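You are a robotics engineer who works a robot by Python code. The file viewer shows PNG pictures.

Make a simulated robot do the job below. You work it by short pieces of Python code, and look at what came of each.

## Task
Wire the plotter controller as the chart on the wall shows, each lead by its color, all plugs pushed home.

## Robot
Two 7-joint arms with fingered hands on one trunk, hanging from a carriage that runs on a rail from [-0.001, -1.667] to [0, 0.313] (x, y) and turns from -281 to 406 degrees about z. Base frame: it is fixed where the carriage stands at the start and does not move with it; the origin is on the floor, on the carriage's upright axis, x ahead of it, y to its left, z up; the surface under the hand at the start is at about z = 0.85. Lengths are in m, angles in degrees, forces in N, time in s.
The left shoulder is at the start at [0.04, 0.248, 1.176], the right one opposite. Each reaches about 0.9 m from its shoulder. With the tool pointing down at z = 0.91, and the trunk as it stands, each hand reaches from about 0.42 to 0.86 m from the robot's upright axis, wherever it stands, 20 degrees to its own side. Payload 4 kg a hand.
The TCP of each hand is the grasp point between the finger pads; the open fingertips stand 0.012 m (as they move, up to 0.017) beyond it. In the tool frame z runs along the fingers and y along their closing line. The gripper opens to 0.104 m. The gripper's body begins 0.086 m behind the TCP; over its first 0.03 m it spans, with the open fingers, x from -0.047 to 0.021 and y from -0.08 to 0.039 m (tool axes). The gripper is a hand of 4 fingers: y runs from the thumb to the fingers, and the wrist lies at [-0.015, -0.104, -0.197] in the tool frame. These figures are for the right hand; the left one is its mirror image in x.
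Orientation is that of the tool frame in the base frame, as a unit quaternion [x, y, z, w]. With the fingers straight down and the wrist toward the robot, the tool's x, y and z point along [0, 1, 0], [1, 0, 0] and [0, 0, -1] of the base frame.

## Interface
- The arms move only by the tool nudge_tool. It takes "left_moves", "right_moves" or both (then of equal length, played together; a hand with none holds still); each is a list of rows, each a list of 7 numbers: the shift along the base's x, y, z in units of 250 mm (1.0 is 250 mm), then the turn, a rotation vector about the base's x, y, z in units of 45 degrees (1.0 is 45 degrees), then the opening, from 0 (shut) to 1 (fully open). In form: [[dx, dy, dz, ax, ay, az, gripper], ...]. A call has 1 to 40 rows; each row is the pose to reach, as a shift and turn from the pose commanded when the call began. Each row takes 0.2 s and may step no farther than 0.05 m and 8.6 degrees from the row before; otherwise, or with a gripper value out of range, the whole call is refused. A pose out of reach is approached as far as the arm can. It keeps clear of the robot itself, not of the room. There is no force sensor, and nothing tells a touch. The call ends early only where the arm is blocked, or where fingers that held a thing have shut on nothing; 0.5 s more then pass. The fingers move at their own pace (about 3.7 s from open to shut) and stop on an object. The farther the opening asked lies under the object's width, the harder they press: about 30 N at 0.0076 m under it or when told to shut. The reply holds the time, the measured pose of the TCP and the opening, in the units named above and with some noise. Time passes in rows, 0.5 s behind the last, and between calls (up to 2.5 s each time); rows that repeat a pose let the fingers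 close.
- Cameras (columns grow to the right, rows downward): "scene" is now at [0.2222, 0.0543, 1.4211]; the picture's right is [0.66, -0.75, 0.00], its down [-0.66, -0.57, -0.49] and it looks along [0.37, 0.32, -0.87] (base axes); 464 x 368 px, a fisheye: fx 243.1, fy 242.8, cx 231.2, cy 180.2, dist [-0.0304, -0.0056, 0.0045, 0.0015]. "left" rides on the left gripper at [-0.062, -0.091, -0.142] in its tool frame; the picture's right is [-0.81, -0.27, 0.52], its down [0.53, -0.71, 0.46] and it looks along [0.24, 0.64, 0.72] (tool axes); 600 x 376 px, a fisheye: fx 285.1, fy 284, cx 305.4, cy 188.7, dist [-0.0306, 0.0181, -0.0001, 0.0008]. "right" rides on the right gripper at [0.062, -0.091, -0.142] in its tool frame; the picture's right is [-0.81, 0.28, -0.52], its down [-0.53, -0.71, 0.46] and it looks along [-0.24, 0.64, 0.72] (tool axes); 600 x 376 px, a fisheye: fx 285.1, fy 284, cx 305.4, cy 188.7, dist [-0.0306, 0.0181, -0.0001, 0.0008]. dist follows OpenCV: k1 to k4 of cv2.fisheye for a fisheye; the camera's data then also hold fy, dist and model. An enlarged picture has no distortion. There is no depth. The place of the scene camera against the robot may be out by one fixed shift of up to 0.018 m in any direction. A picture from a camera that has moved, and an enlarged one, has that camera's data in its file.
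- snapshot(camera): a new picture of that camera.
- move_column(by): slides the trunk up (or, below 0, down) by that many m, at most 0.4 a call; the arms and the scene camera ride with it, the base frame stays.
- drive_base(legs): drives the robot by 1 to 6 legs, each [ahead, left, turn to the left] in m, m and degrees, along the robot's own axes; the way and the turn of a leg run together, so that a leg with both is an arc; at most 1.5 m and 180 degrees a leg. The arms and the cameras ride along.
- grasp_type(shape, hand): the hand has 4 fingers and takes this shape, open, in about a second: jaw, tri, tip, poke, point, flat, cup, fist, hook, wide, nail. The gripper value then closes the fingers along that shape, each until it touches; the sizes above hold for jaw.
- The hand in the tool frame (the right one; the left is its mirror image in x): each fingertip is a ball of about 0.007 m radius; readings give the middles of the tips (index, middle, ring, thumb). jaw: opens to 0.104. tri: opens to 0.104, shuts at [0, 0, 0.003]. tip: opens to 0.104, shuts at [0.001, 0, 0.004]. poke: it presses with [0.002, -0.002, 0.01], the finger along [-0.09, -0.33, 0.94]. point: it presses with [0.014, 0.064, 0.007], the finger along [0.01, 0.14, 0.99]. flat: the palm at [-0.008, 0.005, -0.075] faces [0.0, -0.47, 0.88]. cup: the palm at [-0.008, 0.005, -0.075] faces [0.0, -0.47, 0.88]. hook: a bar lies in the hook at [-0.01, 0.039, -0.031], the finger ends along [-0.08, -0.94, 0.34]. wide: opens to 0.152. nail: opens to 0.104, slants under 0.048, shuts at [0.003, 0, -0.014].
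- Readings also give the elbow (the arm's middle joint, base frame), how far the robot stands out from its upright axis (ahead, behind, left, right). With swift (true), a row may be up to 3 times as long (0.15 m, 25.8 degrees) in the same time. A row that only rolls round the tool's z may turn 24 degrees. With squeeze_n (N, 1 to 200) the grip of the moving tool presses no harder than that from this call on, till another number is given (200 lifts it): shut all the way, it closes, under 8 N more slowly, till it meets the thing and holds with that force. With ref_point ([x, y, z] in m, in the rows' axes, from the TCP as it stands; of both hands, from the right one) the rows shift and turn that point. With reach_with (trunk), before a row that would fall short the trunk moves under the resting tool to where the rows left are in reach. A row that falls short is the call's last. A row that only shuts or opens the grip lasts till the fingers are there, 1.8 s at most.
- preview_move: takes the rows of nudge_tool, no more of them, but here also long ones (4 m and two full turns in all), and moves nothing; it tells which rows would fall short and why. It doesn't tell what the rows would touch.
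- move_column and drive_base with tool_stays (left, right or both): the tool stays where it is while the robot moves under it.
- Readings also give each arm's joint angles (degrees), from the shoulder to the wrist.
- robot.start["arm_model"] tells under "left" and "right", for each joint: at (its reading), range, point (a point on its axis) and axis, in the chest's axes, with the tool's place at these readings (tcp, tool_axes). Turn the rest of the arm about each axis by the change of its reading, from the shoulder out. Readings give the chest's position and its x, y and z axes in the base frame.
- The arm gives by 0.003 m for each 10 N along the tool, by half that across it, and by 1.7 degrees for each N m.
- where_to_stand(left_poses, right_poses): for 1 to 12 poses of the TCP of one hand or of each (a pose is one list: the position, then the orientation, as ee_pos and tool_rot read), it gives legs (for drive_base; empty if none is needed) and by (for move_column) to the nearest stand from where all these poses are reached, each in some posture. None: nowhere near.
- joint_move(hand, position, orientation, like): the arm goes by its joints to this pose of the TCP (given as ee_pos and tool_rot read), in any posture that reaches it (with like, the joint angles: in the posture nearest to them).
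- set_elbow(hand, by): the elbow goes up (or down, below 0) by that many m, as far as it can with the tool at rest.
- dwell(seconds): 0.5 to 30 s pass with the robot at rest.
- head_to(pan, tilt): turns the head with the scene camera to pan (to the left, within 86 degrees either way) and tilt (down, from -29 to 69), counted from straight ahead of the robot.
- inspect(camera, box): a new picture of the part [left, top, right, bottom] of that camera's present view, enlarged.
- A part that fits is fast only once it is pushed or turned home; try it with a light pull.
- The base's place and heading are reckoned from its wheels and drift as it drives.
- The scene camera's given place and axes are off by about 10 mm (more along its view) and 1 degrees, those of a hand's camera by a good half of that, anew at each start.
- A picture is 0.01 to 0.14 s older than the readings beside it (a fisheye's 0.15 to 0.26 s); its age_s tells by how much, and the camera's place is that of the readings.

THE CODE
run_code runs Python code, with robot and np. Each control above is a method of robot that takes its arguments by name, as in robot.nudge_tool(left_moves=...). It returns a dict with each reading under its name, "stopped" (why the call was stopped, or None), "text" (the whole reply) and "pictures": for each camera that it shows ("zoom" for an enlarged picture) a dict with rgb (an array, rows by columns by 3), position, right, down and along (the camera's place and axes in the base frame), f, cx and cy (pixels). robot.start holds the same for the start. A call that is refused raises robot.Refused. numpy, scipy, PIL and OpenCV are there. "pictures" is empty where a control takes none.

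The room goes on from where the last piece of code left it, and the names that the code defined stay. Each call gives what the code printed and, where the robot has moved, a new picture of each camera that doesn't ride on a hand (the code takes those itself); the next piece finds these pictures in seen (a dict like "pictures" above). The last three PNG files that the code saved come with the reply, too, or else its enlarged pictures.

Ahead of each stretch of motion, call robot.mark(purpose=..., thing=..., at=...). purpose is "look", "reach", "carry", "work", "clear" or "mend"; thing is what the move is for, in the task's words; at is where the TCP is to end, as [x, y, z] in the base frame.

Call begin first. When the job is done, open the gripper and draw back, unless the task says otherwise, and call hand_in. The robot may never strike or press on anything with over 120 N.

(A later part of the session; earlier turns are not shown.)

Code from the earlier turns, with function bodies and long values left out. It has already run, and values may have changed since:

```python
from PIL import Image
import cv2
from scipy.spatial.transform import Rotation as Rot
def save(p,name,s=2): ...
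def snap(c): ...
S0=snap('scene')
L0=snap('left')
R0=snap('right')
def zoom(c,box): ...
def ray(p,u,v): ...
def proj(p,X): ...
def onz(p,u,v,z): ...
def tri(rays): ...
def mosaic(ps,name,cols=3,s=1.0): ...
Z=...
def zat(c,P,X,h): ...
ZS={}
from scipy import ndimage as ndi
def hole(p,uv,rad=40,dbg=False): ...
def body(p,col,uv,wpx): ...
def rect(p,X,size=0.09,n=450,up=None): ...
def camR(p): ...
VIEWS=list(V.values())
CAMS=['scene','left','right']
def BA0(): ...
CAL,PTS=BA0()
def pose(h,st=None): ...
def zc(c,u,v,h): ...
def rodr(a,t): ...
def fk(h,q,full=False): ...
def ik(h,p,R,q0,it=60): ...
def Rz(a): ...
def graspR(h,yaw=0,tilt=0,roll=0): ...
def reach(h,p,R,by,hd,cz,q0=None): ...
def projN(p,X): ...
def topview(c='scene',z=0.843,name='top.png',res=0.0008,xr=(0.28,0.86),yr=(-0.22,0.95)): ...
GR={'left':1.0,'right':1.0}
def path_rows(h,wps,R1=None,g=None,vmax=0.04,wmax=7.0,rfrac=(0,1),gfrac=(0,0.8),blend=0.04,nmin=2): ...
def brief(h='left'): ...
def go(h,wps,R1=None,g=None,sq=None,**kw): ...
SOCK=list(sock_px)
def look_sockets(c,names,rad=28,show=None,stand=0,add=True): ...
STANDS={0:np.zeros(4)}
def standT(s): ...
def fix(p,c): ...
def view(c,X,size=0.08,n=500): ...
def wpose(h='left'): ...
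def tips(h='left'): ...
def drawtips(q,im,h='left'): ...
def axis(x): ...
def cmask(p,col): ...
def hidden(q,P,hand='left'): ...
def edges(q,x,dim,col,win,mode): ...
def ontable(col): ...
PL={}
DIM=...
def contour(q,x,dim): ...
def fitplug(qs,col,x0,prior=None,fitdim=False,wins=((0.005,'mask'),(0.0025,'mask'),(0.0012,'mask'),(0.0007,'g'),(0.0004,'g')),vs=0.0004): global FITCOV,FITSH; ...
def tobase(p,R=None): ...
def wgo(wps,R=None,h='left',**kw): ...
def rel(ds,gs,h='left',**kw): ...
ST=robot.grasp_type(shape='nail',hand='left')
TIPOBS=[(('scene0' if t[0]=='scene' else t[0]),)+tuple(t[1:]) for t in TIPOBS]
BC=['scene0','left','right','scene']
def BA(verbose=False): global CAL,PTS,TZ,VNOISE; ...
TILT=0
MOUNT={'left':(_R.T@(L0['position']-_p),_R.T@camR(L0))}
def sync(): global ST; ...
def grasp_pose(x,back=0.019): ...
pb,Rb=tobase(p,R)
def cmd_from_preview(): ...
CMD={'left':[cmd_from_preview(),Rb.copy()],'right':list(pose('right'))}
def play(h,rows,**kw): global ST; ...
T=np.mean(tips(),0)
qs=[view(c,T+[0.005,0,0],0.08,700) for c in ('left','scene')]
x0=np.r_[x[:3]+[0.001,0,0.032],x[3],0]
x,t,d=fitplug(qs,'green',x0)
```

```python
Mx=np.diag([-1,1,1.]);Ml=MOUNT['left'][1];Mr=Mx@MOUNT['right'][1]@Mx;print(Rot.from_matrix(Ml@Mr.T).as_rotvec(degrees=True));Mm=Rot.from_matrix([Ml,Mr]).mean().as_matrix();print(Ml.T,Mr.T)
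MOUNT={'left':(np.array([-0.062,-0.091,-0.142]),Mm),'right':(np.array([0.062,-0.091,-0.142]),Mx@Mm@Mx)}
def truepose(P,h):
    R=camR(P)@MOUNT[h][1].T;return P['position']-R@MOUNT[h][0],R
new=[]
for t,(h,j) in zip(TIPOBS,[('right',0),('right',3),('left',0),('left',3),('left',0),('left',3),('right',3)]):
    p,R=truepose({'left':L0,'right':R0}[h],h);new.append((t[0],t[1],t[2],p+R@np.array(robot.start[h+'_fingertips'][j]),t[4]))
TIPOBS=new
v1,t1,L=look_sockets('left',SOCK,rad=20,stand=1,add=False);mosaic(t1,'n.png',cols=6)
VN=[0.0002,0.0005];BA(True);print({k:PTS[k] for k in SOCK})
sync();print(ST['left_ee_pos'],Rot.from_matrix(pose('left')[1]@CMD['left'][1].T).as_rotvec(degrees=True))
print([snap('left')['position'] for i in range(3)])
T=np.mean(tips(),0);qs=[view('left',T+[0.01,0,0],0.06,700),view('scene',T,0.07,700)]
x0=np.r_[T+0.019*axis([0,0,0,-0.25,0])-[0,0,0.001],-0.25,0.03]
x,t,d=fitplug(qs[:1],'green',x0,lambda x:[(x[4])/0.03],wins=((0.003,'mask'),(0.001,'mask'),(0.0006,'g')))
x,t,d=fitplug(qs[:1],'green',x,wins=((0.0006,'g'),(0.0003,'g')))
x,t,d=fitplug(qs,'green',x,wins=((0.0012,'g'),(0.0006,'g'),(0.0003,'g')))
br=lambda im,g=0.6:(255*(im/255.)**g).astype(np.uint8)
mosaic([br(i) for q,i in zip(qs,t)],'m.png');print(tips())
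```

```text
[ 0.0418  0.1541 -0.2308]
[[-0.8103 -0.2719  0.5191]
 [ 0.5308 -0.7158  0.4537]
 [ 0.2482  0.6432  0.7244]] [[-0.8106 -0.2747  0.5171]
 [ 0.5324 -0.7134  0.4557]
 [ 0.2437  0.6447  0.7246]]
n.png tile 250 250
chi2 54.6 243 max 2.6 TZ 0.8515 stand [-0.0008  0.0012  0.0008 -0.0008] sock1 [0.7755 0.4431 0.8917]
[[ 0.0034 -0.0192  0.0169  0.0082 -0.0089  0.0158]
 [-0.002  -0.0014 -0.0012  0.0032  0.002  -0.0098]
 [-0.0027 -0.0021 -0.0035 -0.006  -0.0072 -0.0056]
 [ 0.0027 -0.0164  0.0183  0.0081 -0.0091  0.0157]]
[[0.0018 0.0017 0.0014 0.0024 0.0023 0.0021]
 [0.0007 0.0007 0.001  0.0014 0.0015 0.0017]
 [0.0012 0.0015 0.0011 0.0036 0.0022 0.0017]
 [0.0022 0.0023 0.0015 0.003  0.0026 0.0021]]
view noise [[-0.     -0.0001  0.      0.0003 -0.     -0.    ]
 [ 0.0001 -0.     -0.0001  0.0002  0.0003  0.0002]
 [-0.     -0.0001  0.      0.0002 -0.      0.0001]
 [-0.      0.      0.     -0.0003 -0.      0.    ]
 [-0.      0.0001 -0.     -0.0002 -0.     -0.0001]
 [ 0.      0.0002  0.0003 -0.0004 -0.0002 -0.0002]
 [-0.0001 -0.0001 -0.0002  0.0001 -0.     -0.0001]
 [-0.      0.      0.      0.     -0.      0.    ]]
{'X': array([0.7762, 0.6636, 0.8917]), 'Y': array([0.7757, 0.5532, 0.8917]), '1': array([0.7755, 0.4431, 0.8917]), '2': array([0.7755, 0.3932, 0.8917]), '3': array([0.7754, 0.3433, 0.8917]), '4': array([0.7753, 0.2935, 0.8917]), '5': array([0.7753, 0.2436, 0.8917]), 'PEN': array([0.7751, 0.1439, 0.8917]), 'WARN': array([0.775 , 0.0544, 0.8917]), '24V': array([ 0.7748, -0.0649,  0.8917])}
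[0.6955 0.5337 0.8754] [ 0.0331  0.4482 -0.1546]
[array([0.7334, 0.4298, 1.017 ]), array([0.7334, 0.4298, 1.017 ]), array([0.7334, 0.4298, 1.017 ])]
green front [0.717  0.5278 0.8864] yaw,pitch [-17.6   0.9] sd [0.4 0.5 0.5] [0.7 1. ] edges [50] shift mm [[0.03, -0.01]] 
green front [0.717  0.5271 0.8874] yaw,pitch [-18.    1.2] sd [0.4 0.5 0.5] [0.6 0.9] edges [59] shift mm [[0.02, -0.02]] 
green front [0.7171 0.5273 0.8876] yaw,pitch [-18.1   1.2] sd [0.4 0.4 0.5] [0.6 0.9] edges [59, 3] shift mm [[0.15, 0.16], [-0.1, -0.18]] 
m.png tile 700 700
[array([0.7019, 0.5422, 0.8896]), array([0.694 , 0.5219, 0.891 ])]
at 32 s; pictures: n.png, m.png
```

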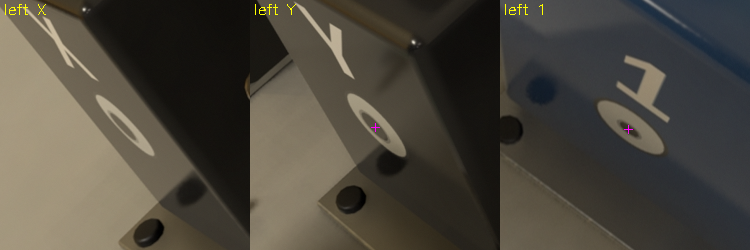

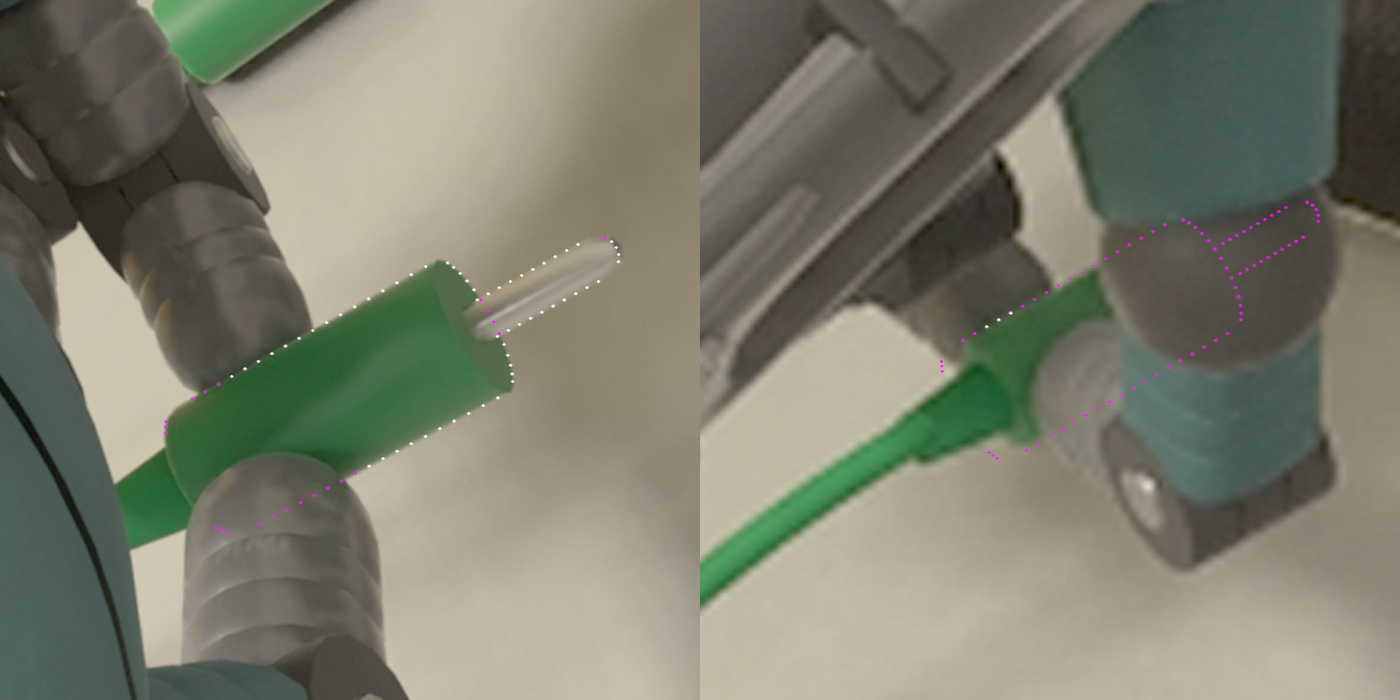

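```python
VIEWS.append(v1)
SY=dict(zip(['X','Y','1','2','3','4','5','PEN','WARN','24V'],[0.32,0.21,0.1,0.05,0,-0.05,-0.1,-0.2,-0.29,-0.41]))
def BA2(vn=(0.0002,0.0005),stand_sd=0.0001,tipsd=0.002,apply=False,verbose=True):
    global VNOISE
    sts=sorted({v['stand'] for v in VIEWS}-{0});nV=len(VIEWS);i0=24;i1=i0+4;i2=i1+4*len(sts)
    VD=[(np.array([SY[n] for n in v['obs'] if n in SY]),np.array([d for n,d in v['obs'].items() if n in SY]).reshape(-1,3)) for v in VIEWS]
    def f(x,dbg=False):
        res=[];Sd=dict(zip(sts,x[i1:i2].reshape(-1,4)));Sd[0]=np.zeros(4);N=x[i2:].reshape(-1,6);SS={k:standT(e) for k,e in Sd.items()};u=np.array([-np.sin(x[27]),np.cos(x[27]),0])
        for i,c in enumerate(BC):
            e=x[6*i:6*i+6];sc=c[0]=='s';res+=[e[:3]/(0.012 if sc else 0.004),e[3:]/np.radians(0.7 if sc else 0.4)]
        res+=[(x[3:6]-x[21:24])/0.0005,(x[0:3]-x[18:21])/0.005]
        for s in sts: res.append(Sd[s]/stand_sd)
        for v,nz,(ys,dd) in zip(VIEWS,N,VD):
            e=x[6*BC.index(v['cam']):][:6]+nz;Rs,ts=SS[v['stand']];R=Rs@v['R']@cv2.Rodrigues(e[3:])[0];o=Rs@(v['pos']+v['R']@e[:3])+ts
            q=(x[24:27]+ys[:,None]*u-o)@R;er=q-dd*np.linalg.norm(q,axis=1)[:,None];res+=[nz[:3]/vn[0],nz[3:]/vn[1],er.ravel()/0.00012]
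            if dbg: print('  ',v['cam'],(np.linalg.norm(er,axis=1)*1000).round(2),(nz*1000).round(1))
        for c,o,R,X,d in TIPOBS:
            e=x[6*BC.index(c):][:6];q=(R@cv2.Rodrigues(e[3:])[0]).T@(X-o-R@e[:3]);res.append((q-d*np.linalg.norm(q))/tipsd)
        return np.concatenate(res)
    x=np.r_[np.ravel([CAL[c] for c in BC]),PTS['3'],0,np.zeros(4*len(sts)+6*nV)]
    for it in range(2):
        r=f(x);J=np.stack([(f(x+1e-6*e)-r)/1e-6 for e in np.eye(len(x))],1);dx=np.zeros(len(x))
        for k in range(8):
            w=1/np.sqrt(1+((r+J@dx)/2.5)**2) if k else np.ones(len(r));Hs=J.T@(J*w[:,None]);dx=-np.linalg.solve(Hs,J.T@(w*r))
        x=x+dx
    r=f(x,verbose);sd=np.sqrt(np.diag(np.linalg.inv(Hs)))
    print('chi2',(r**2).sum().round(1),'row',x[24:28],sd[24:28],'stand',x[i1:i2]);print(x[:24].reshape(-1,6),'sd left',sd[6:12])
    if apply:
        CAL.update(dict(zip(BC,x[:24].reshape(-1,6))));STANDS.update(dict(zip(sts,x[i1:i2].reshape(-1,4))));u=np.array([-np.sin(x[27]),np.cos(x[27]),0])
        for k in SY: PTS[k]=x[24:27]+SY[k]*u
BA2((1e-5,1e-5),tipsd=0.02);BA2((0.0003,0.001),tipsd=0.002)
```

```text
scene0 [0.13 0.17 0.2  0.23 0.21 0.24 0.21 0.26 0.26 0.25] [-0. -0. -0.  0. -0. -0.]
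   left [0.38 0.15 0.05 0.07 0.1  0.14 0.18 0.1 ] [ 0. -0. -0.  0.  0.  0.]
   right [0.06 0.1  0.16 0.15 0.16 0.16 0.16 0.17 0.17 0.21] [-0. -0. -0.  0. -0.  0.]
   scene0 [0.32 0.29 0.3  0.26 0.25 0.22 0.19 0.18 0.2 ] [ 0.  0.  0. -0.  0.  0.]
   right [0.17 0.19 0.19 0.2  0.18 0.17 0.17 0.17] [ 0.  0.  0. -0.  0. -0.]
   left [0.59 0.51 0.27] [ 0.  0.  0. -0.  0. -0.]
   left [0.4  0.07 0.38] [ 0. -0. -0. -0. -0. -0.]
   scene [0.06 0.03 0.06 0.   0.04 0.02 0.02 0.02 0.01] [-0.  0.  0.  0. -0.  0.]
   left [0.05 0.95] [-0. -0.  0.  0. -0. -0.]
chi2 318.6 row [0.7756 0.3436 0.8917 0.0015] [0.0007 0.0005 0.0003 0.0021] stand [0.0001 0.0005 0.0001 0.0002]
[[ 0.0006 -0.0181  0.0149  0.0085 -0.0054  0.0139]
 [-0.0036 -0.0017 -0.0013  0.0022  0.0055 -0.0108]
 [-0.0037 -0.0003 -0.006  -0.0013 -0.0028 -0.0068]
 [-0.0005 -0.0157  0.015   0.0087 -0.0055  0.0141]] sd left [0.0004 0.0006 0.0004 0.0011 0.001  0.0014]
   scene0 [0.02 0.05 0.03 0.03 0.02 0.02 0.02 0.02 0.02 0.01] [-0.  -0.1  0.   0.2  0.  -0.1]
   left [0.06 0.03 0.02 0.02 0.02 0.04 0.05 0.04] [ 0.1 -0.1 -0.3  1.5  0.7  0.9]
   right [0.1  0.02 0.06 0.03 0.03 0.03 0.02 0.02 0.03 0.02] [-0.1 -0.1  0.   0.1 -0.  -0. ]
   scene0 [0.01 0.04 0.02 0.02 0.02 0.01 0.02 0.02 0.02] [-0.   0.  -0.  -0.3 -0.   0. ]
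   right [0.04 0.03 0.01 0.05 0.02 0.03 0.01 0.  ] [ 0.   0.1 -0.  -0.3 -0.1 -0.1]
   left [0.06 0.18 0.08] [ 0.2  0.7  0.2 -1.7  0.1 -0.2]
   left [0.07 0.13 0.13] [-0.2 -0.  -0.5 -0.3 -0.3 -0.6]
   scene [0.04 0.03 0.06 0.01 0.03 0.03 0.01 0.01 0.01] [-0.  -0.   0.   0.1 -0.2  0.1]
   left [0.06 0.15] [-0.1 -0.5  0.7  0.4 -0.3 -0.3]
chi2 61.9 row [0.7764 0.3423 0.8914 0.0005] [0.0007 0.0006 0.0007 0.002 ] stand [0. 0. 0. 0.]
[[ 0.0021 -0.0192  0.0147  0.0069 -0.0057  0.0153]
 [-0.0014 -0.0015 -0.0012  0.0027  0.0021 -0.0115]
 [-0.0019 -0.0018 -0.0047 -0.0048 -0.0041 -0.007 ]
 [ 0.0007 -0.0172  0.0152  0.0069 -0.0058  0.0153]] sd left [0.0006 0.0007 0.0006 0.0014 0.0016 0.0017]
at 32 s; pictures: none, as the robot has not moved
```

```python
BA2((0.0003,0.001),tipsd=0.002,apply=True,verbose=False);TZ=PTS['3'][2]-0.04
DIM['green'][0]=DIM['yellow'][0]=0.0063
def inhand(col,x0=None,cams=('left',),prior=None,size=0.065):
    T=np.mean(tips(),0);p,R=wpose()
    if x0 is None:
        a=R@graspR('left',0,TILT).T@[1,0,0];x0=np.r_[T+0.019*a-[0,0,0.001],np.arctan2(a[1],a[0]),np.arcsin(a[2])]
    size+=DIM[col][3]-0.014
    qs=[view(c,x0[:3]+(DIM[col][3]-0.028)/2*axis(x0),size,640) for c in cams]
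    x,t,d=fitplug(qs[:1],col,x0,lambda x:[(x[4]-x0[4])/0.02,(x[2]-x0[2])/0.002],wins=((0.004,'mask'),(0.0015,'mask'),(0.0007,'g')))
    x,t,d=fitplug(qs,col,x,prior,wins=((0.0006,'g'),(0.0003,'g')))
    return x,qs,t
def tipof(x,col): return x[:3]+DIM[col][3]*axis(x)
def aligned(x,col,target,roll=0):
    """TCP pose that puts the pin's tip at target with the plug square to the face"""
    p,R=wpose();a=axis(x);n=np.array([1,0,0.]);v=np.cross(a,n);D=Rot.from_rotvec(v/np.linalg.norm(v)*np.arcsin(np.linalg.norm(v))).as_matrix()
    D=Rot.from_euler('x',roll,degrees=True).as_matrix()@D
    return target+D@(p-tipof(x,col)),D@R
def hold(x):
    p,R=wpose();return R.T@(x[:3]-p),R.T@axis(x)
def held(H):
    p,R=wpose();a=R@H[1];return np.r_[p+R@H[0],np.arctan2(a[1],a[0]),np.arcsin(a[2])]
x,qs,t=inhand('green');H=hold(x);print(H)
p,R=aligned(x,'green',PTS['1']-[0.014,0,0]);print(p)
wgo([p-[0.025,0,0],p],R,vmax=0.02,blend=0.025)
```

```text
chi2 61.9 row [0.7764 0.3423 0.8914 0.0005] [0.0007 0.0006 0.0007 0.002 ] stand [0. 0. 0. 0.]
[[ 0.0021 -0.0192  0.0147  0.0069 -0.0057  0.0153]
 [-0.0014 -0.0015 -0.0012  0.0027  0.0021 -0.0115]
 [-0.0019 -0.0018 -0.0047 -0.0048 -0.0041 -0.007 ]
 [ 0.0007 -0.0172  0.0152  0.0069 -0.0058  0.0153]] sd left [0.0006 0.0007 0.0006 0.0014 0.0016 0.0017]
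green front [0.718 0.526 0.887] yaw,pitch [-17.4   0.5] sd [0.4 0.4 0.5] [0.5 0.7] edges [62] shift mm [[0.09, -0.01]] 
green front [0.718  0.5258 0.8872] yaw,pitch [-18.    1.3] sd [0.4 0.4 0.5] [0.6 0.9] edges [63] shift mm [[0.03, -0.02]] 
(array([-0.0237, -0.002 , -0.012 ]), array([-0.9979, -0.0572, -0.0311]))
[0.7242 0.4428 0.8801]
t 33.8 stop None pos [0.723, 0.4421, 0.8812] w 0.0072 tips [-0.0044, 0.0094, -0.0135] [-0.0029, -0.0137, -0.0153] 
  q [-29.5, 71.2, 32.3, 86.9, 42.8, -112.0, 118.3] elb [0.4039, 0.498, 1.0827] chest [-0.0004, 0.1109, 1.1744]
at 34 s; pictures: scene, 280_zoom.png
```

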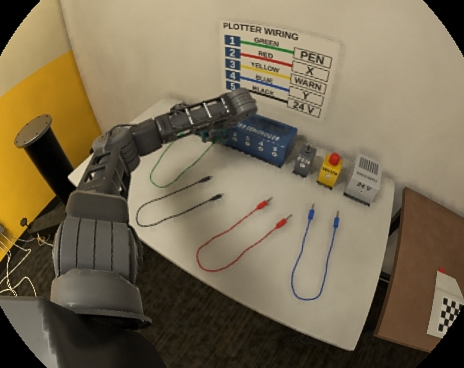

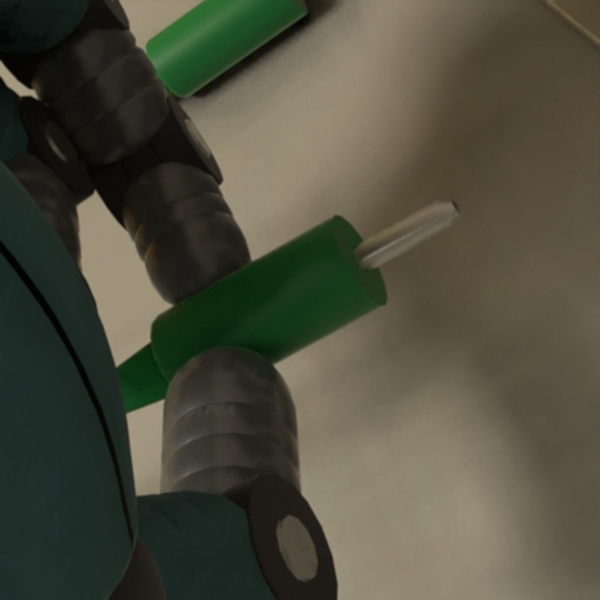

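```python
print(Rot.from_matrix(pose('left')[1]@CMD['left'][1].T).as_rotvec(degrees=True))
sync();print(ST['left_ee_pos'],CMD['left'][0],Rot.from_matrix(pose('left')[1]@CMD['left'][1].T).as_rotvec(degrees=True))
x,qs,t=inhand('green',held(H),('left','scene'));print(hold(x),tipof(x,'green')-PTS['1'])
def mark(q,im,X,c=(255,0,0)):
    uv=projN(q,np.array(X));cv2.drawMarker(im,tuple(int(round(a)) for a in uv),c,0,11);return im
mosaic([mark(q,br(i),PTS['1']) for q,i in zip(qs,t)],'m.png');save(snap('left'),'l.png',1.5)
```

```text
[0.0448 0.4869 0.1243]
[0.7243 0.4437 0.8801] [0.723  0.4421 0.881 ] [ 0.098   0.525  -0.0591]
green front [0.7461 0.4427 0.8922] yaw,pitch [ 1.6 -0.9] sd [0.4 0.4 0.5] [0.6 0.9] edges [52] shift mm [[-0.05, 0.0]] 
green front [0.7457 0.4429 0.8923] yaw,pitch [ 1.5 -0.9] sd [0.4 0.4 0.5] [1.1 1.6] edges [47, 16] shift mm [[0.11, 0.2], [-0.15, -0.14]] 
(array([-0.0209, -0.0021, -0.0129]), array([-0.9993, -0.0321, -0.0173])) [-0.0167  0.001   0.0007]
m.png tile 640 640
at 34 s; pictures: m.png, l.png
```

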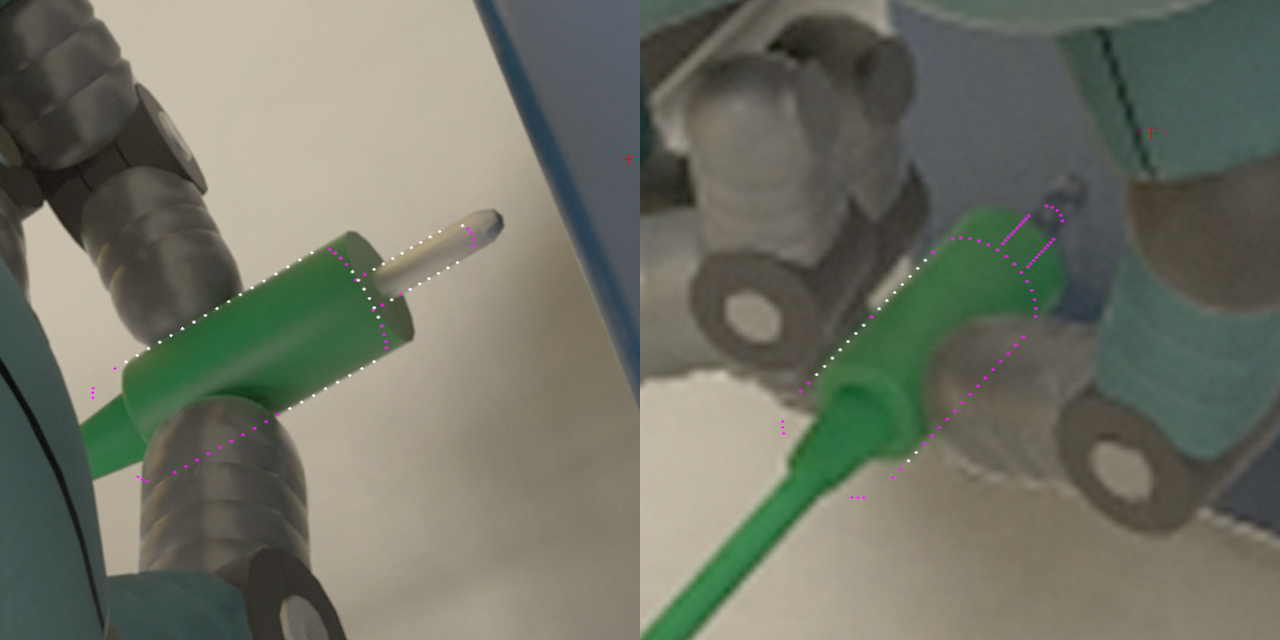

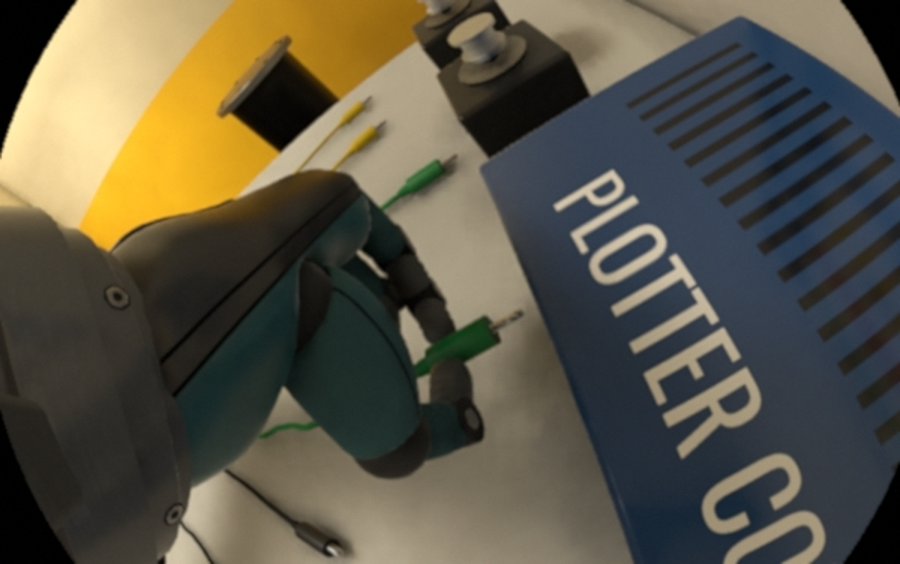

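```python
def cmask(p,col):
    rgb=ndi.gaussian_filter(np.asarray(p['rgb']).astype(float),(1.2,1.2,0));R,G,B=rgb[...,0],rgb[...,1],rgb[...,2]
    if col=='red': return (R>2.1*G)&(R>2.3*B)&(R>22)
    if col=='green': return (G>1.3*R)&(G>1.6*B)&(G>14)
    if col=='blue': return (B>1.6*R)&(B>1.4*G)&(B>20)
    if col=='yellow': return (R>3.2*B)&(G>2.4*B)&(R>40)
    if col=='black': return rgb.max(2)<52
def corr(p,e):
    q=dict(p);q['position']=p['position']+e[:3];q['right'],q['down'],q['along']=(cv2.Rodrigues(np.array(e[3:]))[0]@camR(p)).T;return q
def solve_corr(o,pairs,sp=0.0007,sr=0.002,sm=0.0001):
    X=np.array([a for a,b in pairs]);D=np.array([b for a,b in pairs])
    def f(e):
        q=X-o-e[:3];return np.r_[(q-(D@cv2.Rodrigues(e[3:])[0].T)*np.linalg.norm(q,axis=1)[:,None]).ravel()/sm,e[:3]/sp,e[3:]/sr]
    e=np.zeros(6);r=f(e);J=np.stack([(f(e+1e-6*k)-r)/1e-6 for k in np.eye(6)],1)
    for k in range(15):
        w=np.ones(len(r))
        if k: w[:-6]=1/(1+((r+J@e)[:-6]/2)**2)
        e=-np.linalg.solve(J.T@(J*w[:,None]),J.T@(w*r))
    return e,np.linalg.norm(f(e)[:-6].reshape(-1,3),axis=1)*sm
REF={}
for i,(c,cc) in enumerate([('scene','scene0'),('left','left'),('right','right')]):
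    P=fix([S0,L0,R0][i],cc);e,r=solve_corr(P['position'],[(PTS[k],camR(P)@d) for k,d in VIEWS[i]['obs'].items() if k in SY]);print(c,e,r.max())
    REF[c]=[corr(fix(z,cc),e) for z in list(ZS[c].values())+(Z if c=='right' else [])]
def ortho(ps,z,xr,yr,res=0.00025):
    xs=np.arange(xr[1],xr[0],-res);ys=np.arange(yr[1],yr[0],-res);G=np.stack(list(np.meshgrid(xs,ys,indexing='ij'))+[np.full((len(xs),len(ys)),z)],-1)
    out=np.zeros(G.shape[:2],np.float32);bf=np.zeros(G.shape[:2])
    for q in ps:
        uv=projN(q,G).astype(np.float32);n=q['rgb'].shape[0];sc=np.minimum(np.minimum(uv,n-1-uv).min(-1),10)*q['f']
        im=cv2.remap(np.asarray(q['rgb'])[...,:2].mean(2).astype(np.float32),uv[...,0],uv[...,1],cv2.INTER_LINEAR);m=sc>bf;out[m]=im[m];bf[m]=sc[m]
    return out,bf>0,G
def pmatch(A,B,hw=36,sr=16,step=40):
    out=[];a,ma,G=A;b,mb,_=B;m=hw+sr
    for r in range(m,a.shape[0]-m,step//2):
        for c in range(m,a.shape[1]-m,step):
            if not(ma[r-hw:r+hw+1,c-hw:c+hw+1].all() and mb[r-m:r+m+1,c-m:c+m+1].all()): continue
            t=a[r-hw:r+hw+1,c-hw:c+hw+1]
            if t.std()<25: continue
            s=cv2.matchTemplate(b[r-m:r+m+1,c-m:c+m+1],t,cv2.TM_CCOEFF_NORMED);i,j=np.unravel_index(s.argmax(),s.shape)
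            if s[i,j]<0.85 or min(i,j)==0 or max(i,j)==2*sr: continue
            di=(s[i-1,j]-s[i+1,j])/2/(s[i-1,j]+s[i+1,j]-2*s[i,j]);dj=(s[i,j-1]-s[i,j+1])/2/(s[i,j-1]+s[i,j+1]-2*s[i,j])
            out.append((G[r,c],G[r,c]+(i-sr+di)*(G[1,0]-G[0,0])+(j-sr+dj)*(G[0,1]-G[0,0])))
    return np.array(out)
xr,yr=(0.776,0.822),(0.22,0.47)
for z in (0.9264,0.9314,0.9364):
    O={c:ortho(REF[c],z,xr,yr) for c in REF}
    for c in ('left','right'):
        m=pmatch(O['scene'],O[c]);print(z,c,len(m),(m[:,1]-m[:,0]).mean(0)*1000 if len(m) else '')
Image.fromarray(np.vstack([ortho(REF[c],0.9314,(0.77,0.82),(0.2,0.49))[0] for c in REF]).astype(np.uint8)).save('m.png')
```

```text
scene [ 0.      0.0001  0.      0.0001 -0.0002 -0.    ] 4.120237344878648e-05
left [-0.0002 -0.0003  0.0003 -0.0002 -0.0005 -0.0017] 5.641232736050875e-05
right [ 0.      0.0001 -0.     -0.0001 -0.0001  0.    ] 8.301560038692457e-05
0.9264 left 1 [ 3.8572 -1.2047  0.    ]
0.9264 right 2 [-3.6908  2.0684  0.    ]
0.9314 left 2 [1.9626 3.4424 0.    ]
0.9314 right 77 [-2.2933 -0.1732  0.    ]
0.9364 left 87 [-0.0501 -0.0707  0.    ]
0.9364 right 72 [-0.1641 -0.0131  0.    ]
at 34 s; pictures: m.png
```

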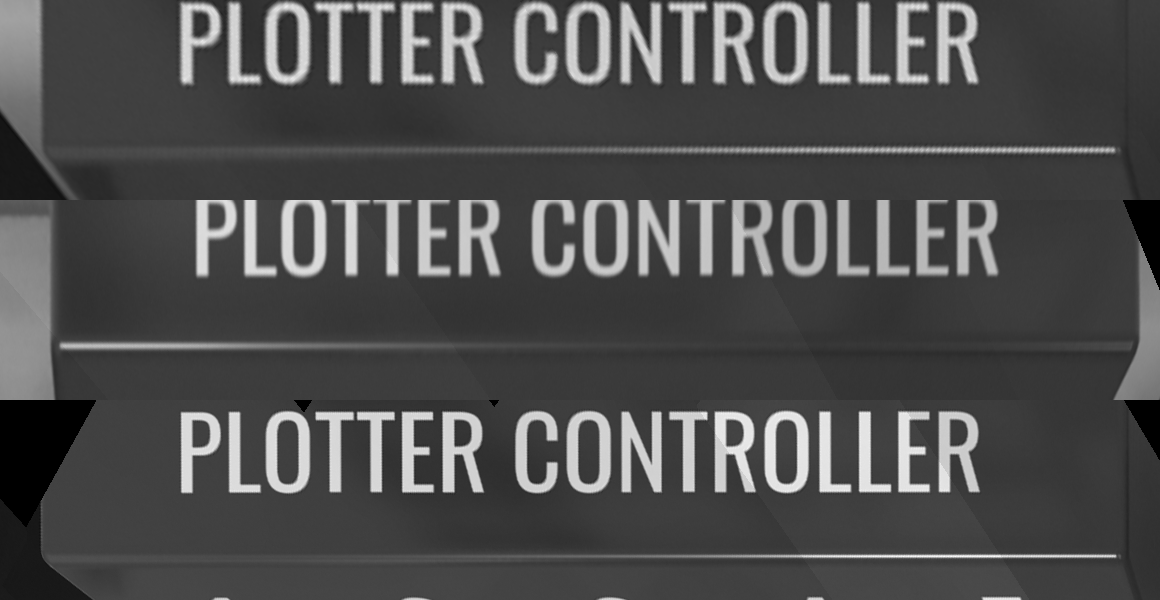

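```python
ZT=0.9366;xr,yr=(0.778,0.822),(0.22,0.47);OREF=ortho(REF['right'],ZT,xr,yr)
COR={c:np.zeros(6) for c in CAMS}
def loc_scene(names=SOCK,c='scene'):
    v,t,P=look_sockets(c,names,rad=12,add=False);P=fix(P,c)
    e,r=solve_corr(P['position'],[(PTS[k],camR(P)@d) for k,d in v['obs'].items()]);COR[c]=e;print('loc',c,e*1000,dict(zip(v['obs'],(r*1000).round(2).tolist())))
def loc_left(socks=True):
    P=fix(snap('left'),'left');zs=[];pairs=[]
    for y in np.arange(0.25,0.45,0.035):
        X=np.array([0.803,y,ZT]);uv=proj(P,X)
        if 20<uv[0]<580 and 20<uv[1]<356 and np.hypot(uv[0]-305,uv[1]-189)<250: zs.append(fix(zc('left',*uv,min(100,0.04/np.linalg.norm(X-P['position'])*285)),'left'))
    if zs:
        m=pmatch(OREF,ortho(zs,ZT,xr,yr));pairs=[(a,(b-P['position'])/np.linalg.norm(b-P['position'])) for a,b in m]
    n=len(pairs)
    if socks and P['position'][0]<0.75:
        v,t,_=look_sockets('left',SOCK,rad=10,add=False);pairs+=[(PTS[k],camR(P)@d) for k,d in v['obs'].items() if k not in DONE]
    if not pairs: COR['left']=np.zeros(6);print('loc left: nothing');return
    e,r=solve_corr(P['position'],pairs);COR['left']=e;print('loc left',e*1000,n,len(pairs)-n,'res',np.median(r)*1000)
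DONE=set()
def view(c,X,size=0.08,n=500):
    P=fix(snap(c),c);D=np.linalg.norm(X-P['position']);uv=proj(P,X)
    q=rect(corr(fix(zc(c,*uv,max(8,0.55*size/D*P['f'])),c),COR[c]),X,size,n);q['cam']=c;return q
def wpose(h='left'):
    p,R=pose(h);e=COR[h];D=cv2.Rodrigues(e[3:])[0];o=p+R@MOUNT[h][0];return o+e[:3]+D@(p-o),D@R
def hidden(q,P,hand='left'):
    p,R=wpose(hand);ft=np.array(ST[hand+'_fingertips']);B=[]
    ip=ft[3]+[0,-0.017,-0.003]
    for a,b,r0,r1 in ((ft[0]+[0,0.002,0],[-0.008,0.03,-0.05],0.0072,0.009),(ft[3],ip,0.0088,0.009),(ip,[0,-0.04,-0.07],0.009,0.013)):
        for u in np.linspace(0,1,10): B.append((p+R@(a+(np.array(b)-a)*u),r0+(r1-r0)*u))
    d=P-q['position'];D=np.linalg.norm(d,axis=1);d/=D[:,None];h=np.zeros(len(P),bool)
    for c,r in B:
        w=c-q['position'];t=d@w;h|=(np.linalg.norm(w-d*t[:,None],axis=1)<r)&(t<D)
    return h
STANDS[1]=np.zeros(4)
loc_scene();loc_left()
x,qs,t=inhand('green',held(H),('left','scene'));print(hold(x),tipof(x,'green')-PTS['1'])
x1,t1,d=fitplug(qs[:1],'green',x,wins=((0.0006,'g'),(0.0003,'g')));print(tipof(x1,'green')-PTS['1'])
x,t,d=fitplug(qs,'green',x,None,True,wins=((0.001,'g'),(0.0005,'g'),(0.0003,'g')),vs=0.0001);print(d*1000,tipof(x,'green')-PTS['1'])
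mosaic([mark(q,br(i),PTS['1']) for q,i in zip(qs,t)],'m.png')
```

```text
loc scene [-0.1072  0.1698  0.2151  0.2899 -0.5043  0.2439] {'2': 0.04, '3': 0.02, '4': 0.02, '5': 0.03, 'PEN': 0.02, 'WARN': 0.01, '24V': 0.02}
loc left [-0.0592  0.197   1.8362 -1.2982 -0.1291  1.955 ] 42 0 res 0.07153441512693638
green front [0.7465 0.4427 0.8938] yaw,pitch [1.1 0.1] sd [0.4 0.4 0.5] [0.7 1. ] edges [53] shift mm [[-0.01, -0.0]] 
green front [0.7469 0.4429 0.8937] yaw,pitch [ 2.7 -2.5] sd [0.4 0.4 0.4] [0.7 1. ] edges [51, 27] shift mm [[0.04, 0.15], [-0.02, -0.08]] 
(array([-0.0224, -0.0021, -0.0126]), array([-0.9998, -0.0133,  0.0118])) [-0.0155  0.0013  0.0017]
green front [0.7468 0.4429 0.8935] yaw,pitch [ 2.8 -2.6] sd [0.4 0.5 0.5] [0.7 1.1] edges [50] shift mm [[-0.01, 0.01]] 
[-0.0156  0.0013  0.0015]
green front [0.7469 0.4429 0.8937] yaw,pitch [ 3.  -2.9] sd [0.2 0.2 0.4] [1.  1.5] edges [54, 27] shift mm [[0.06, 0.1], [-0.08, -0.08]] [0.0063 0.0279 0.0018 0.0153]
[ 6.2811 27.9173  1.7802 15.3273] [-0.0155  0.0014  0.0015]
m.png tile 640 640
at 34 s; pictures: m.png
```

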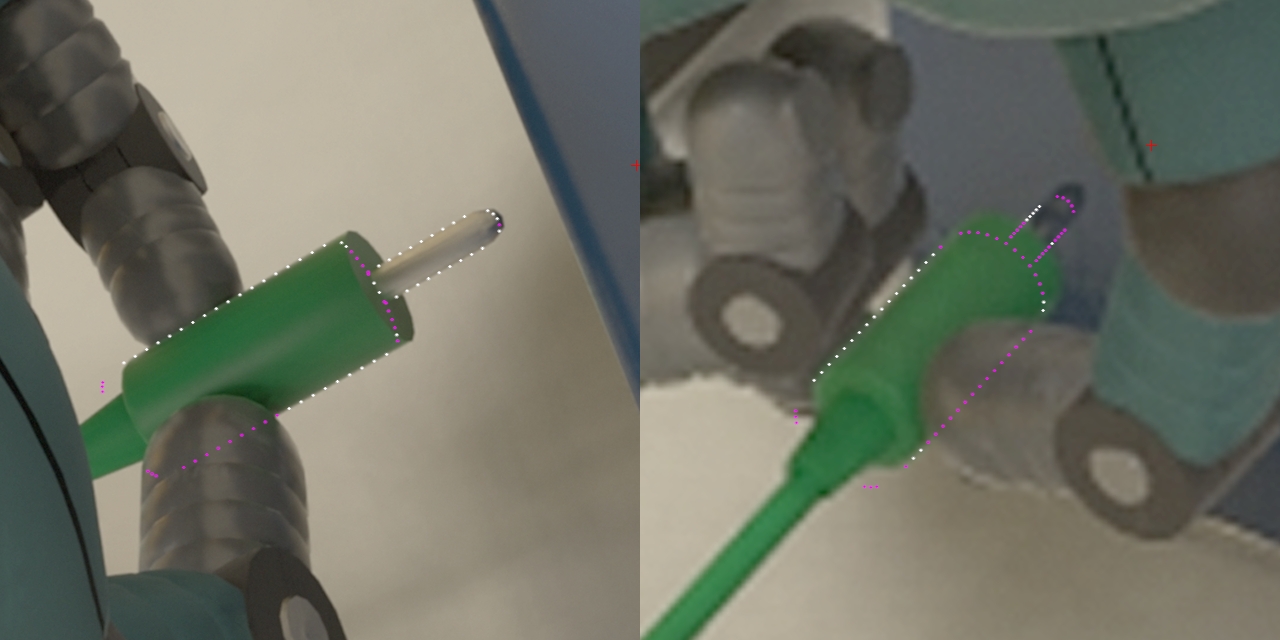

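```python
print(qs[0]['rgb'][255,360],qs[0]['rgb'][320,400],qs[0]['rgb'][330,300],qs[1]['rgb'][240,360],qs[0]['rgb'][200,300],qs[0]['rgb'][400,30],qs[0]['rgb'][450,230])
def cmask(p,col):
    rgb=ndi.gaussian_filter(np.asarray(p['rgb']).astype(float),(1.2,1.2,0));R,G,B=rgb[...,0],rgb[...,1],rgb[...,2]
    if col=='red': return (R>1.8*G)&(R>2.0*B)&(R>18)
    if col=='green': return (G>1.12*R)&(G>1.45*B)&(G>10)
    if col=='blue': return (B>1.3*R)&(B>1.15*G)&(B>12)
    if col=='yellow': return (R>3.0*B)&(G>2.2*B)&(R>30)
    if col=='black': return rgb.max(2)<56
def edges(q,x,dim,col,win,mode):
    uv,n,K,P=contour(q,x,dim);pxm=q['f']/np.linalg.norm(x[:3]-q['position']);w=win*pxm;s=np.arange(-w-4,w+4.01,0.5);tg=n[:,::-1]*[1,-1]
    G=uv[:,None,None,:]+n[:,None,None,:]*s[None,:,None,None]+tg[:,None,None,:]*np.array([-3,0,3.])[None,None,:,None]
    samp=lambda im:ndi.map_coordinates(im,[G[...,1],G[...,0]],order=1,mode='nearest').mean(2)
    M=samp(q['m'+col]);ok=~hidden(q,P);isb=np.isin(K,(0,1,4))
    if (q['position']-x[:3])@axis(x)>0: ok[np.nonzero(K==1)[0][4:10]]=False
    if mode=='mask':
        g=-ndi.gaussian_filter1d(M,4,axis=1,order=1);ok&=isb&(g.max(1)>0.05)
    else:
        C=np.stack([samp(16*np.sqrt(q['rgb'][...,k].astype(float))) for k in range(3)],-1);g=np.linalg.norm(ndi.gaussian_filter1d(C,3,axis=1,order=1),axis=2)
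        ok&=(g[:,8:-8].max(1)>0.8)&((K!=0)|(M[:,:4].mean(1)>0.5))
    g=g*(1-0.25*(s/w)**2);g[:,:8]=0;g[:,-8:]=0;i=g.argmax(1);ok&=(i>8)&(i<len(s)-9)
    return uv+n*s[i][:,None],n,ok,K,pxm
x,qs,t=inhand('green',held(H),('left','scene'));print(hold(x),tipof(x,'green')-PTS['1'])
x1,t1,d=fitplug(qs[:1],'green',x,wins=((0.0006,'g'),(0.0003,'g')));print(tipof(x1,'green')-PTS['1'])
x,t,d=fitplug(qs,'green',x,None,True,wins=((0.001,'g'),(0.0005,'g'),(0.0004,'g')),vs=0.0001);print(d*1000,tipof(x,'green')-PTS['1'])
mosaic([mark(q,br(i),PTS['1']) for q,i in zip(qs,t)],'m.png')
```

```text
[38 47 30] [31 34 22] [30 59 33] [23 57 24] [158 147 124] [22 34 31] [45 42 36]
green front [0.7484 0.4434 0.8927] yaw,pitch [ 1.2 -0. ] sd [0.4 0.4 0.5] [0.5 0.7] edges [63] shift mm [[-0.02, 0.02]] 
green front [0.7484 0.4437 0.8925] yaw,pitch [ 1.7 -1. ] sd [0.3 0.3 0.4] [0.5 0.8] edges [64, 35] shift mm [[0.1, 0.15], [-0.06, 0.04]] 
(array([-0.0239, -0.0013, -0.0115]), array([-0.9994, -0.0306, -0.0156])) [-0.014   0.0019  0.0009]
green front [0.7485 0.4433 0.8929] yaw,pitch [ 1.5 -0.4] sd [0.4 0.4 0.5] [0.6 0.9] edges [64] shift mm [[-0.03, 0.02]] 
[-0.0139  0.0014  0.0014]
green front [0.7483 0.4438 0.8924] yaw,pitch [ 1.7 -0.9] sd [0.1 0.2 0.3] [0.8 1.1] edges [64, 35] shift mm [[0.05, 0.08], [-0.06, -0.05]] [0.0063 0.0278 0.0018 0.0141]
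[ 6.3126 27.8416  1.7851 14.099 ] [-0.0141  0.0019  0.0007]
m.png tile 640 640
at 34 s; pictures: m.png
```

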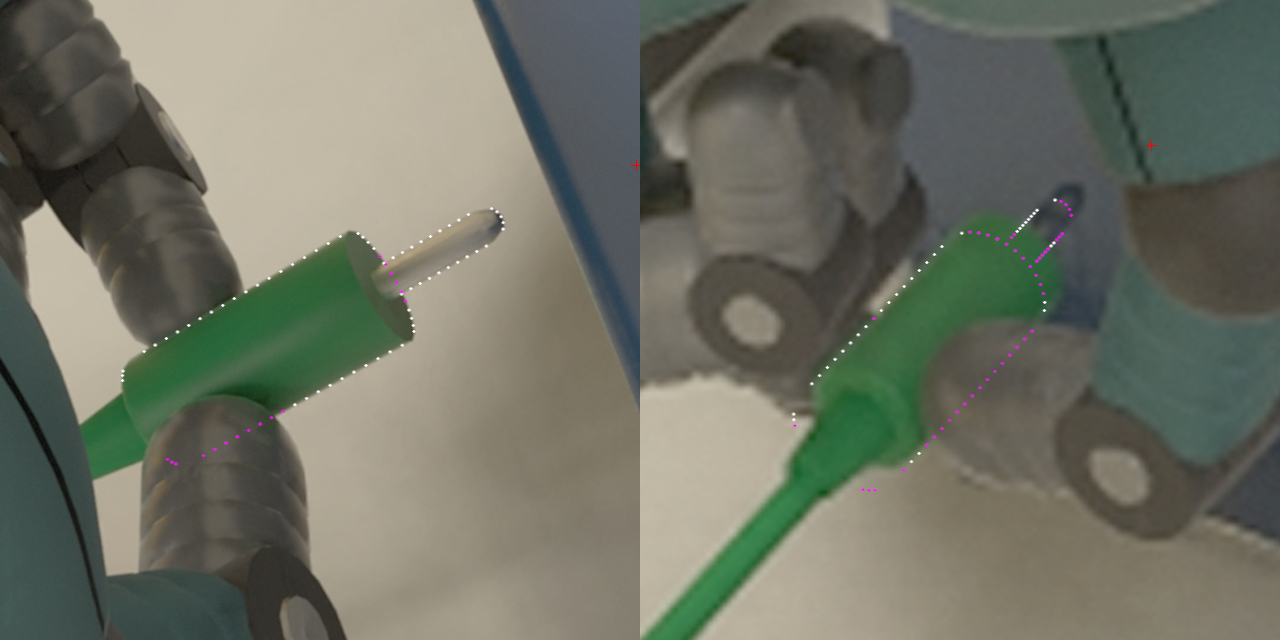

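```python
X,e=tri([ray(qs[0],503,219),ray(qs[1],438,189)]);print('tip',X-PTS['1'],e,qs[0]['position'],qs[1]['position'])
u=qs[0]['position']-x[:3];u/=np.linalg.norm(u);D0=list(DIM['green']);DIM['green']=list(np.array(D0)*0.982)
x2,t,d=fitplug(qs,'green',np.r_[x[:3]+0.003*u,x[3:]],None,True,wins=((0.001,'g'),(0.0005,'g'),(0.0004,'g')),vs=0.0001);print(d*1000,tipof(x2,'green')-PTS['1'],hold(x2))
DIM['green']=D0;mosaic([br(i) for i in t],'m.png')
tl=[]
for k in ['black0','green0']:
    q2=[view(c,PL[k][:3],0.07,450) for c in ('left','scene')]
    for qq in q2:
        xx,t,d=fitplug([qq],k[:-1],PL[k]+([-0.002,-0.002,0.005,0,0] if k=='black0' else 0),ontable(k[:-1]),True);tl+=t;print(d*1000)
mosaic([br(i) for i in tl],'n.png',cols=4)
P=corr(fix(zc('left',400,220,110),'left'),COR['left']);S=corr(fix(zat('scene',fix(snap('scene'),'scene'),[0.79,0.38,0.92],30),'scene'),COR['scene'])
Image.fromarray(np.vstack([ortho(ps,ZT,(0.765,0.82),(0.33,0.48),0.000125)[0] for ps in ([P],REF['right'],[S])]).astype(np.uint8)).save('o.png')
```

```text
tip [-0.0132  0.0002  0.0032] [np.float64(0.00029462876257481787), np.float64(0.0002946287625750052)] [0.796  0.3577 1.0241] [0.2175 0.0613 1.4361]
green front [0.7492 0.4422 0.8948] yaw,pitch [ 2.  -1.3] sd [0.1 0.2 0.2] [0.7 1. ] edges [64, 47] shift mm [[0.03, 0.06], [-0.03, -0.04]] [0.0062 0.0273 0.0018 0.0138]
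[ 6.2041 27.2976  1.7541 13.7871] [-0.0134  0.0004  0.003 ] (array([-0.0246, -0.003 , -0.0138]), array([-0.9996, -0.0258, -0.0097]))
m.png tile 640 640
black front [0.6089 0.3847 0.8574] yaw,pitch [-31.  -0.] sd [0.8 0.4 0.5] [0.3 0.5] edges [68] shift mm [[-0.01, -0.0]] [0.0063 0.0278 0.0025 0.0107]
[ 6.2911 27.8313  2.499  10.7077]
black front [0.6086 0.3853 0.8574] yaw,pitch [-31.8   0. ] sd [0.6 0.5 0.5] [0.5 0.6] edges [79] shift mm [[0.0, 0.0]] [0.0059 0.0276 0.0027 0.0095]
[ 5.9106 27.6182  2.6934  9.4512]
green front [0.7383 0.605  0.8577] yaw,pitch [-0.9  0.1] sd [0.5 1.  0.5] [0.8 0.5] edges [69] shift mm [[0.01, 0.01]] [0.0062 0.0275 0.0018 0.0137]
[ 6.2434 27.5108  1.8197 13.6667]
green front [0.7385 0.6064 0.8577] yaw,pitch [-0.2  0. ] sd [0.7 0.7 0.5] [0.8 0.6] edges [53] shift mm [[-0.0, -0.0]] [0.006  0.0284 0.0014 0.0138]
[ 6.0078 28.407   1.377  13.7662]
n.png tile 450 450
at 34 s; pictures: m.png, n.png, o.png
```

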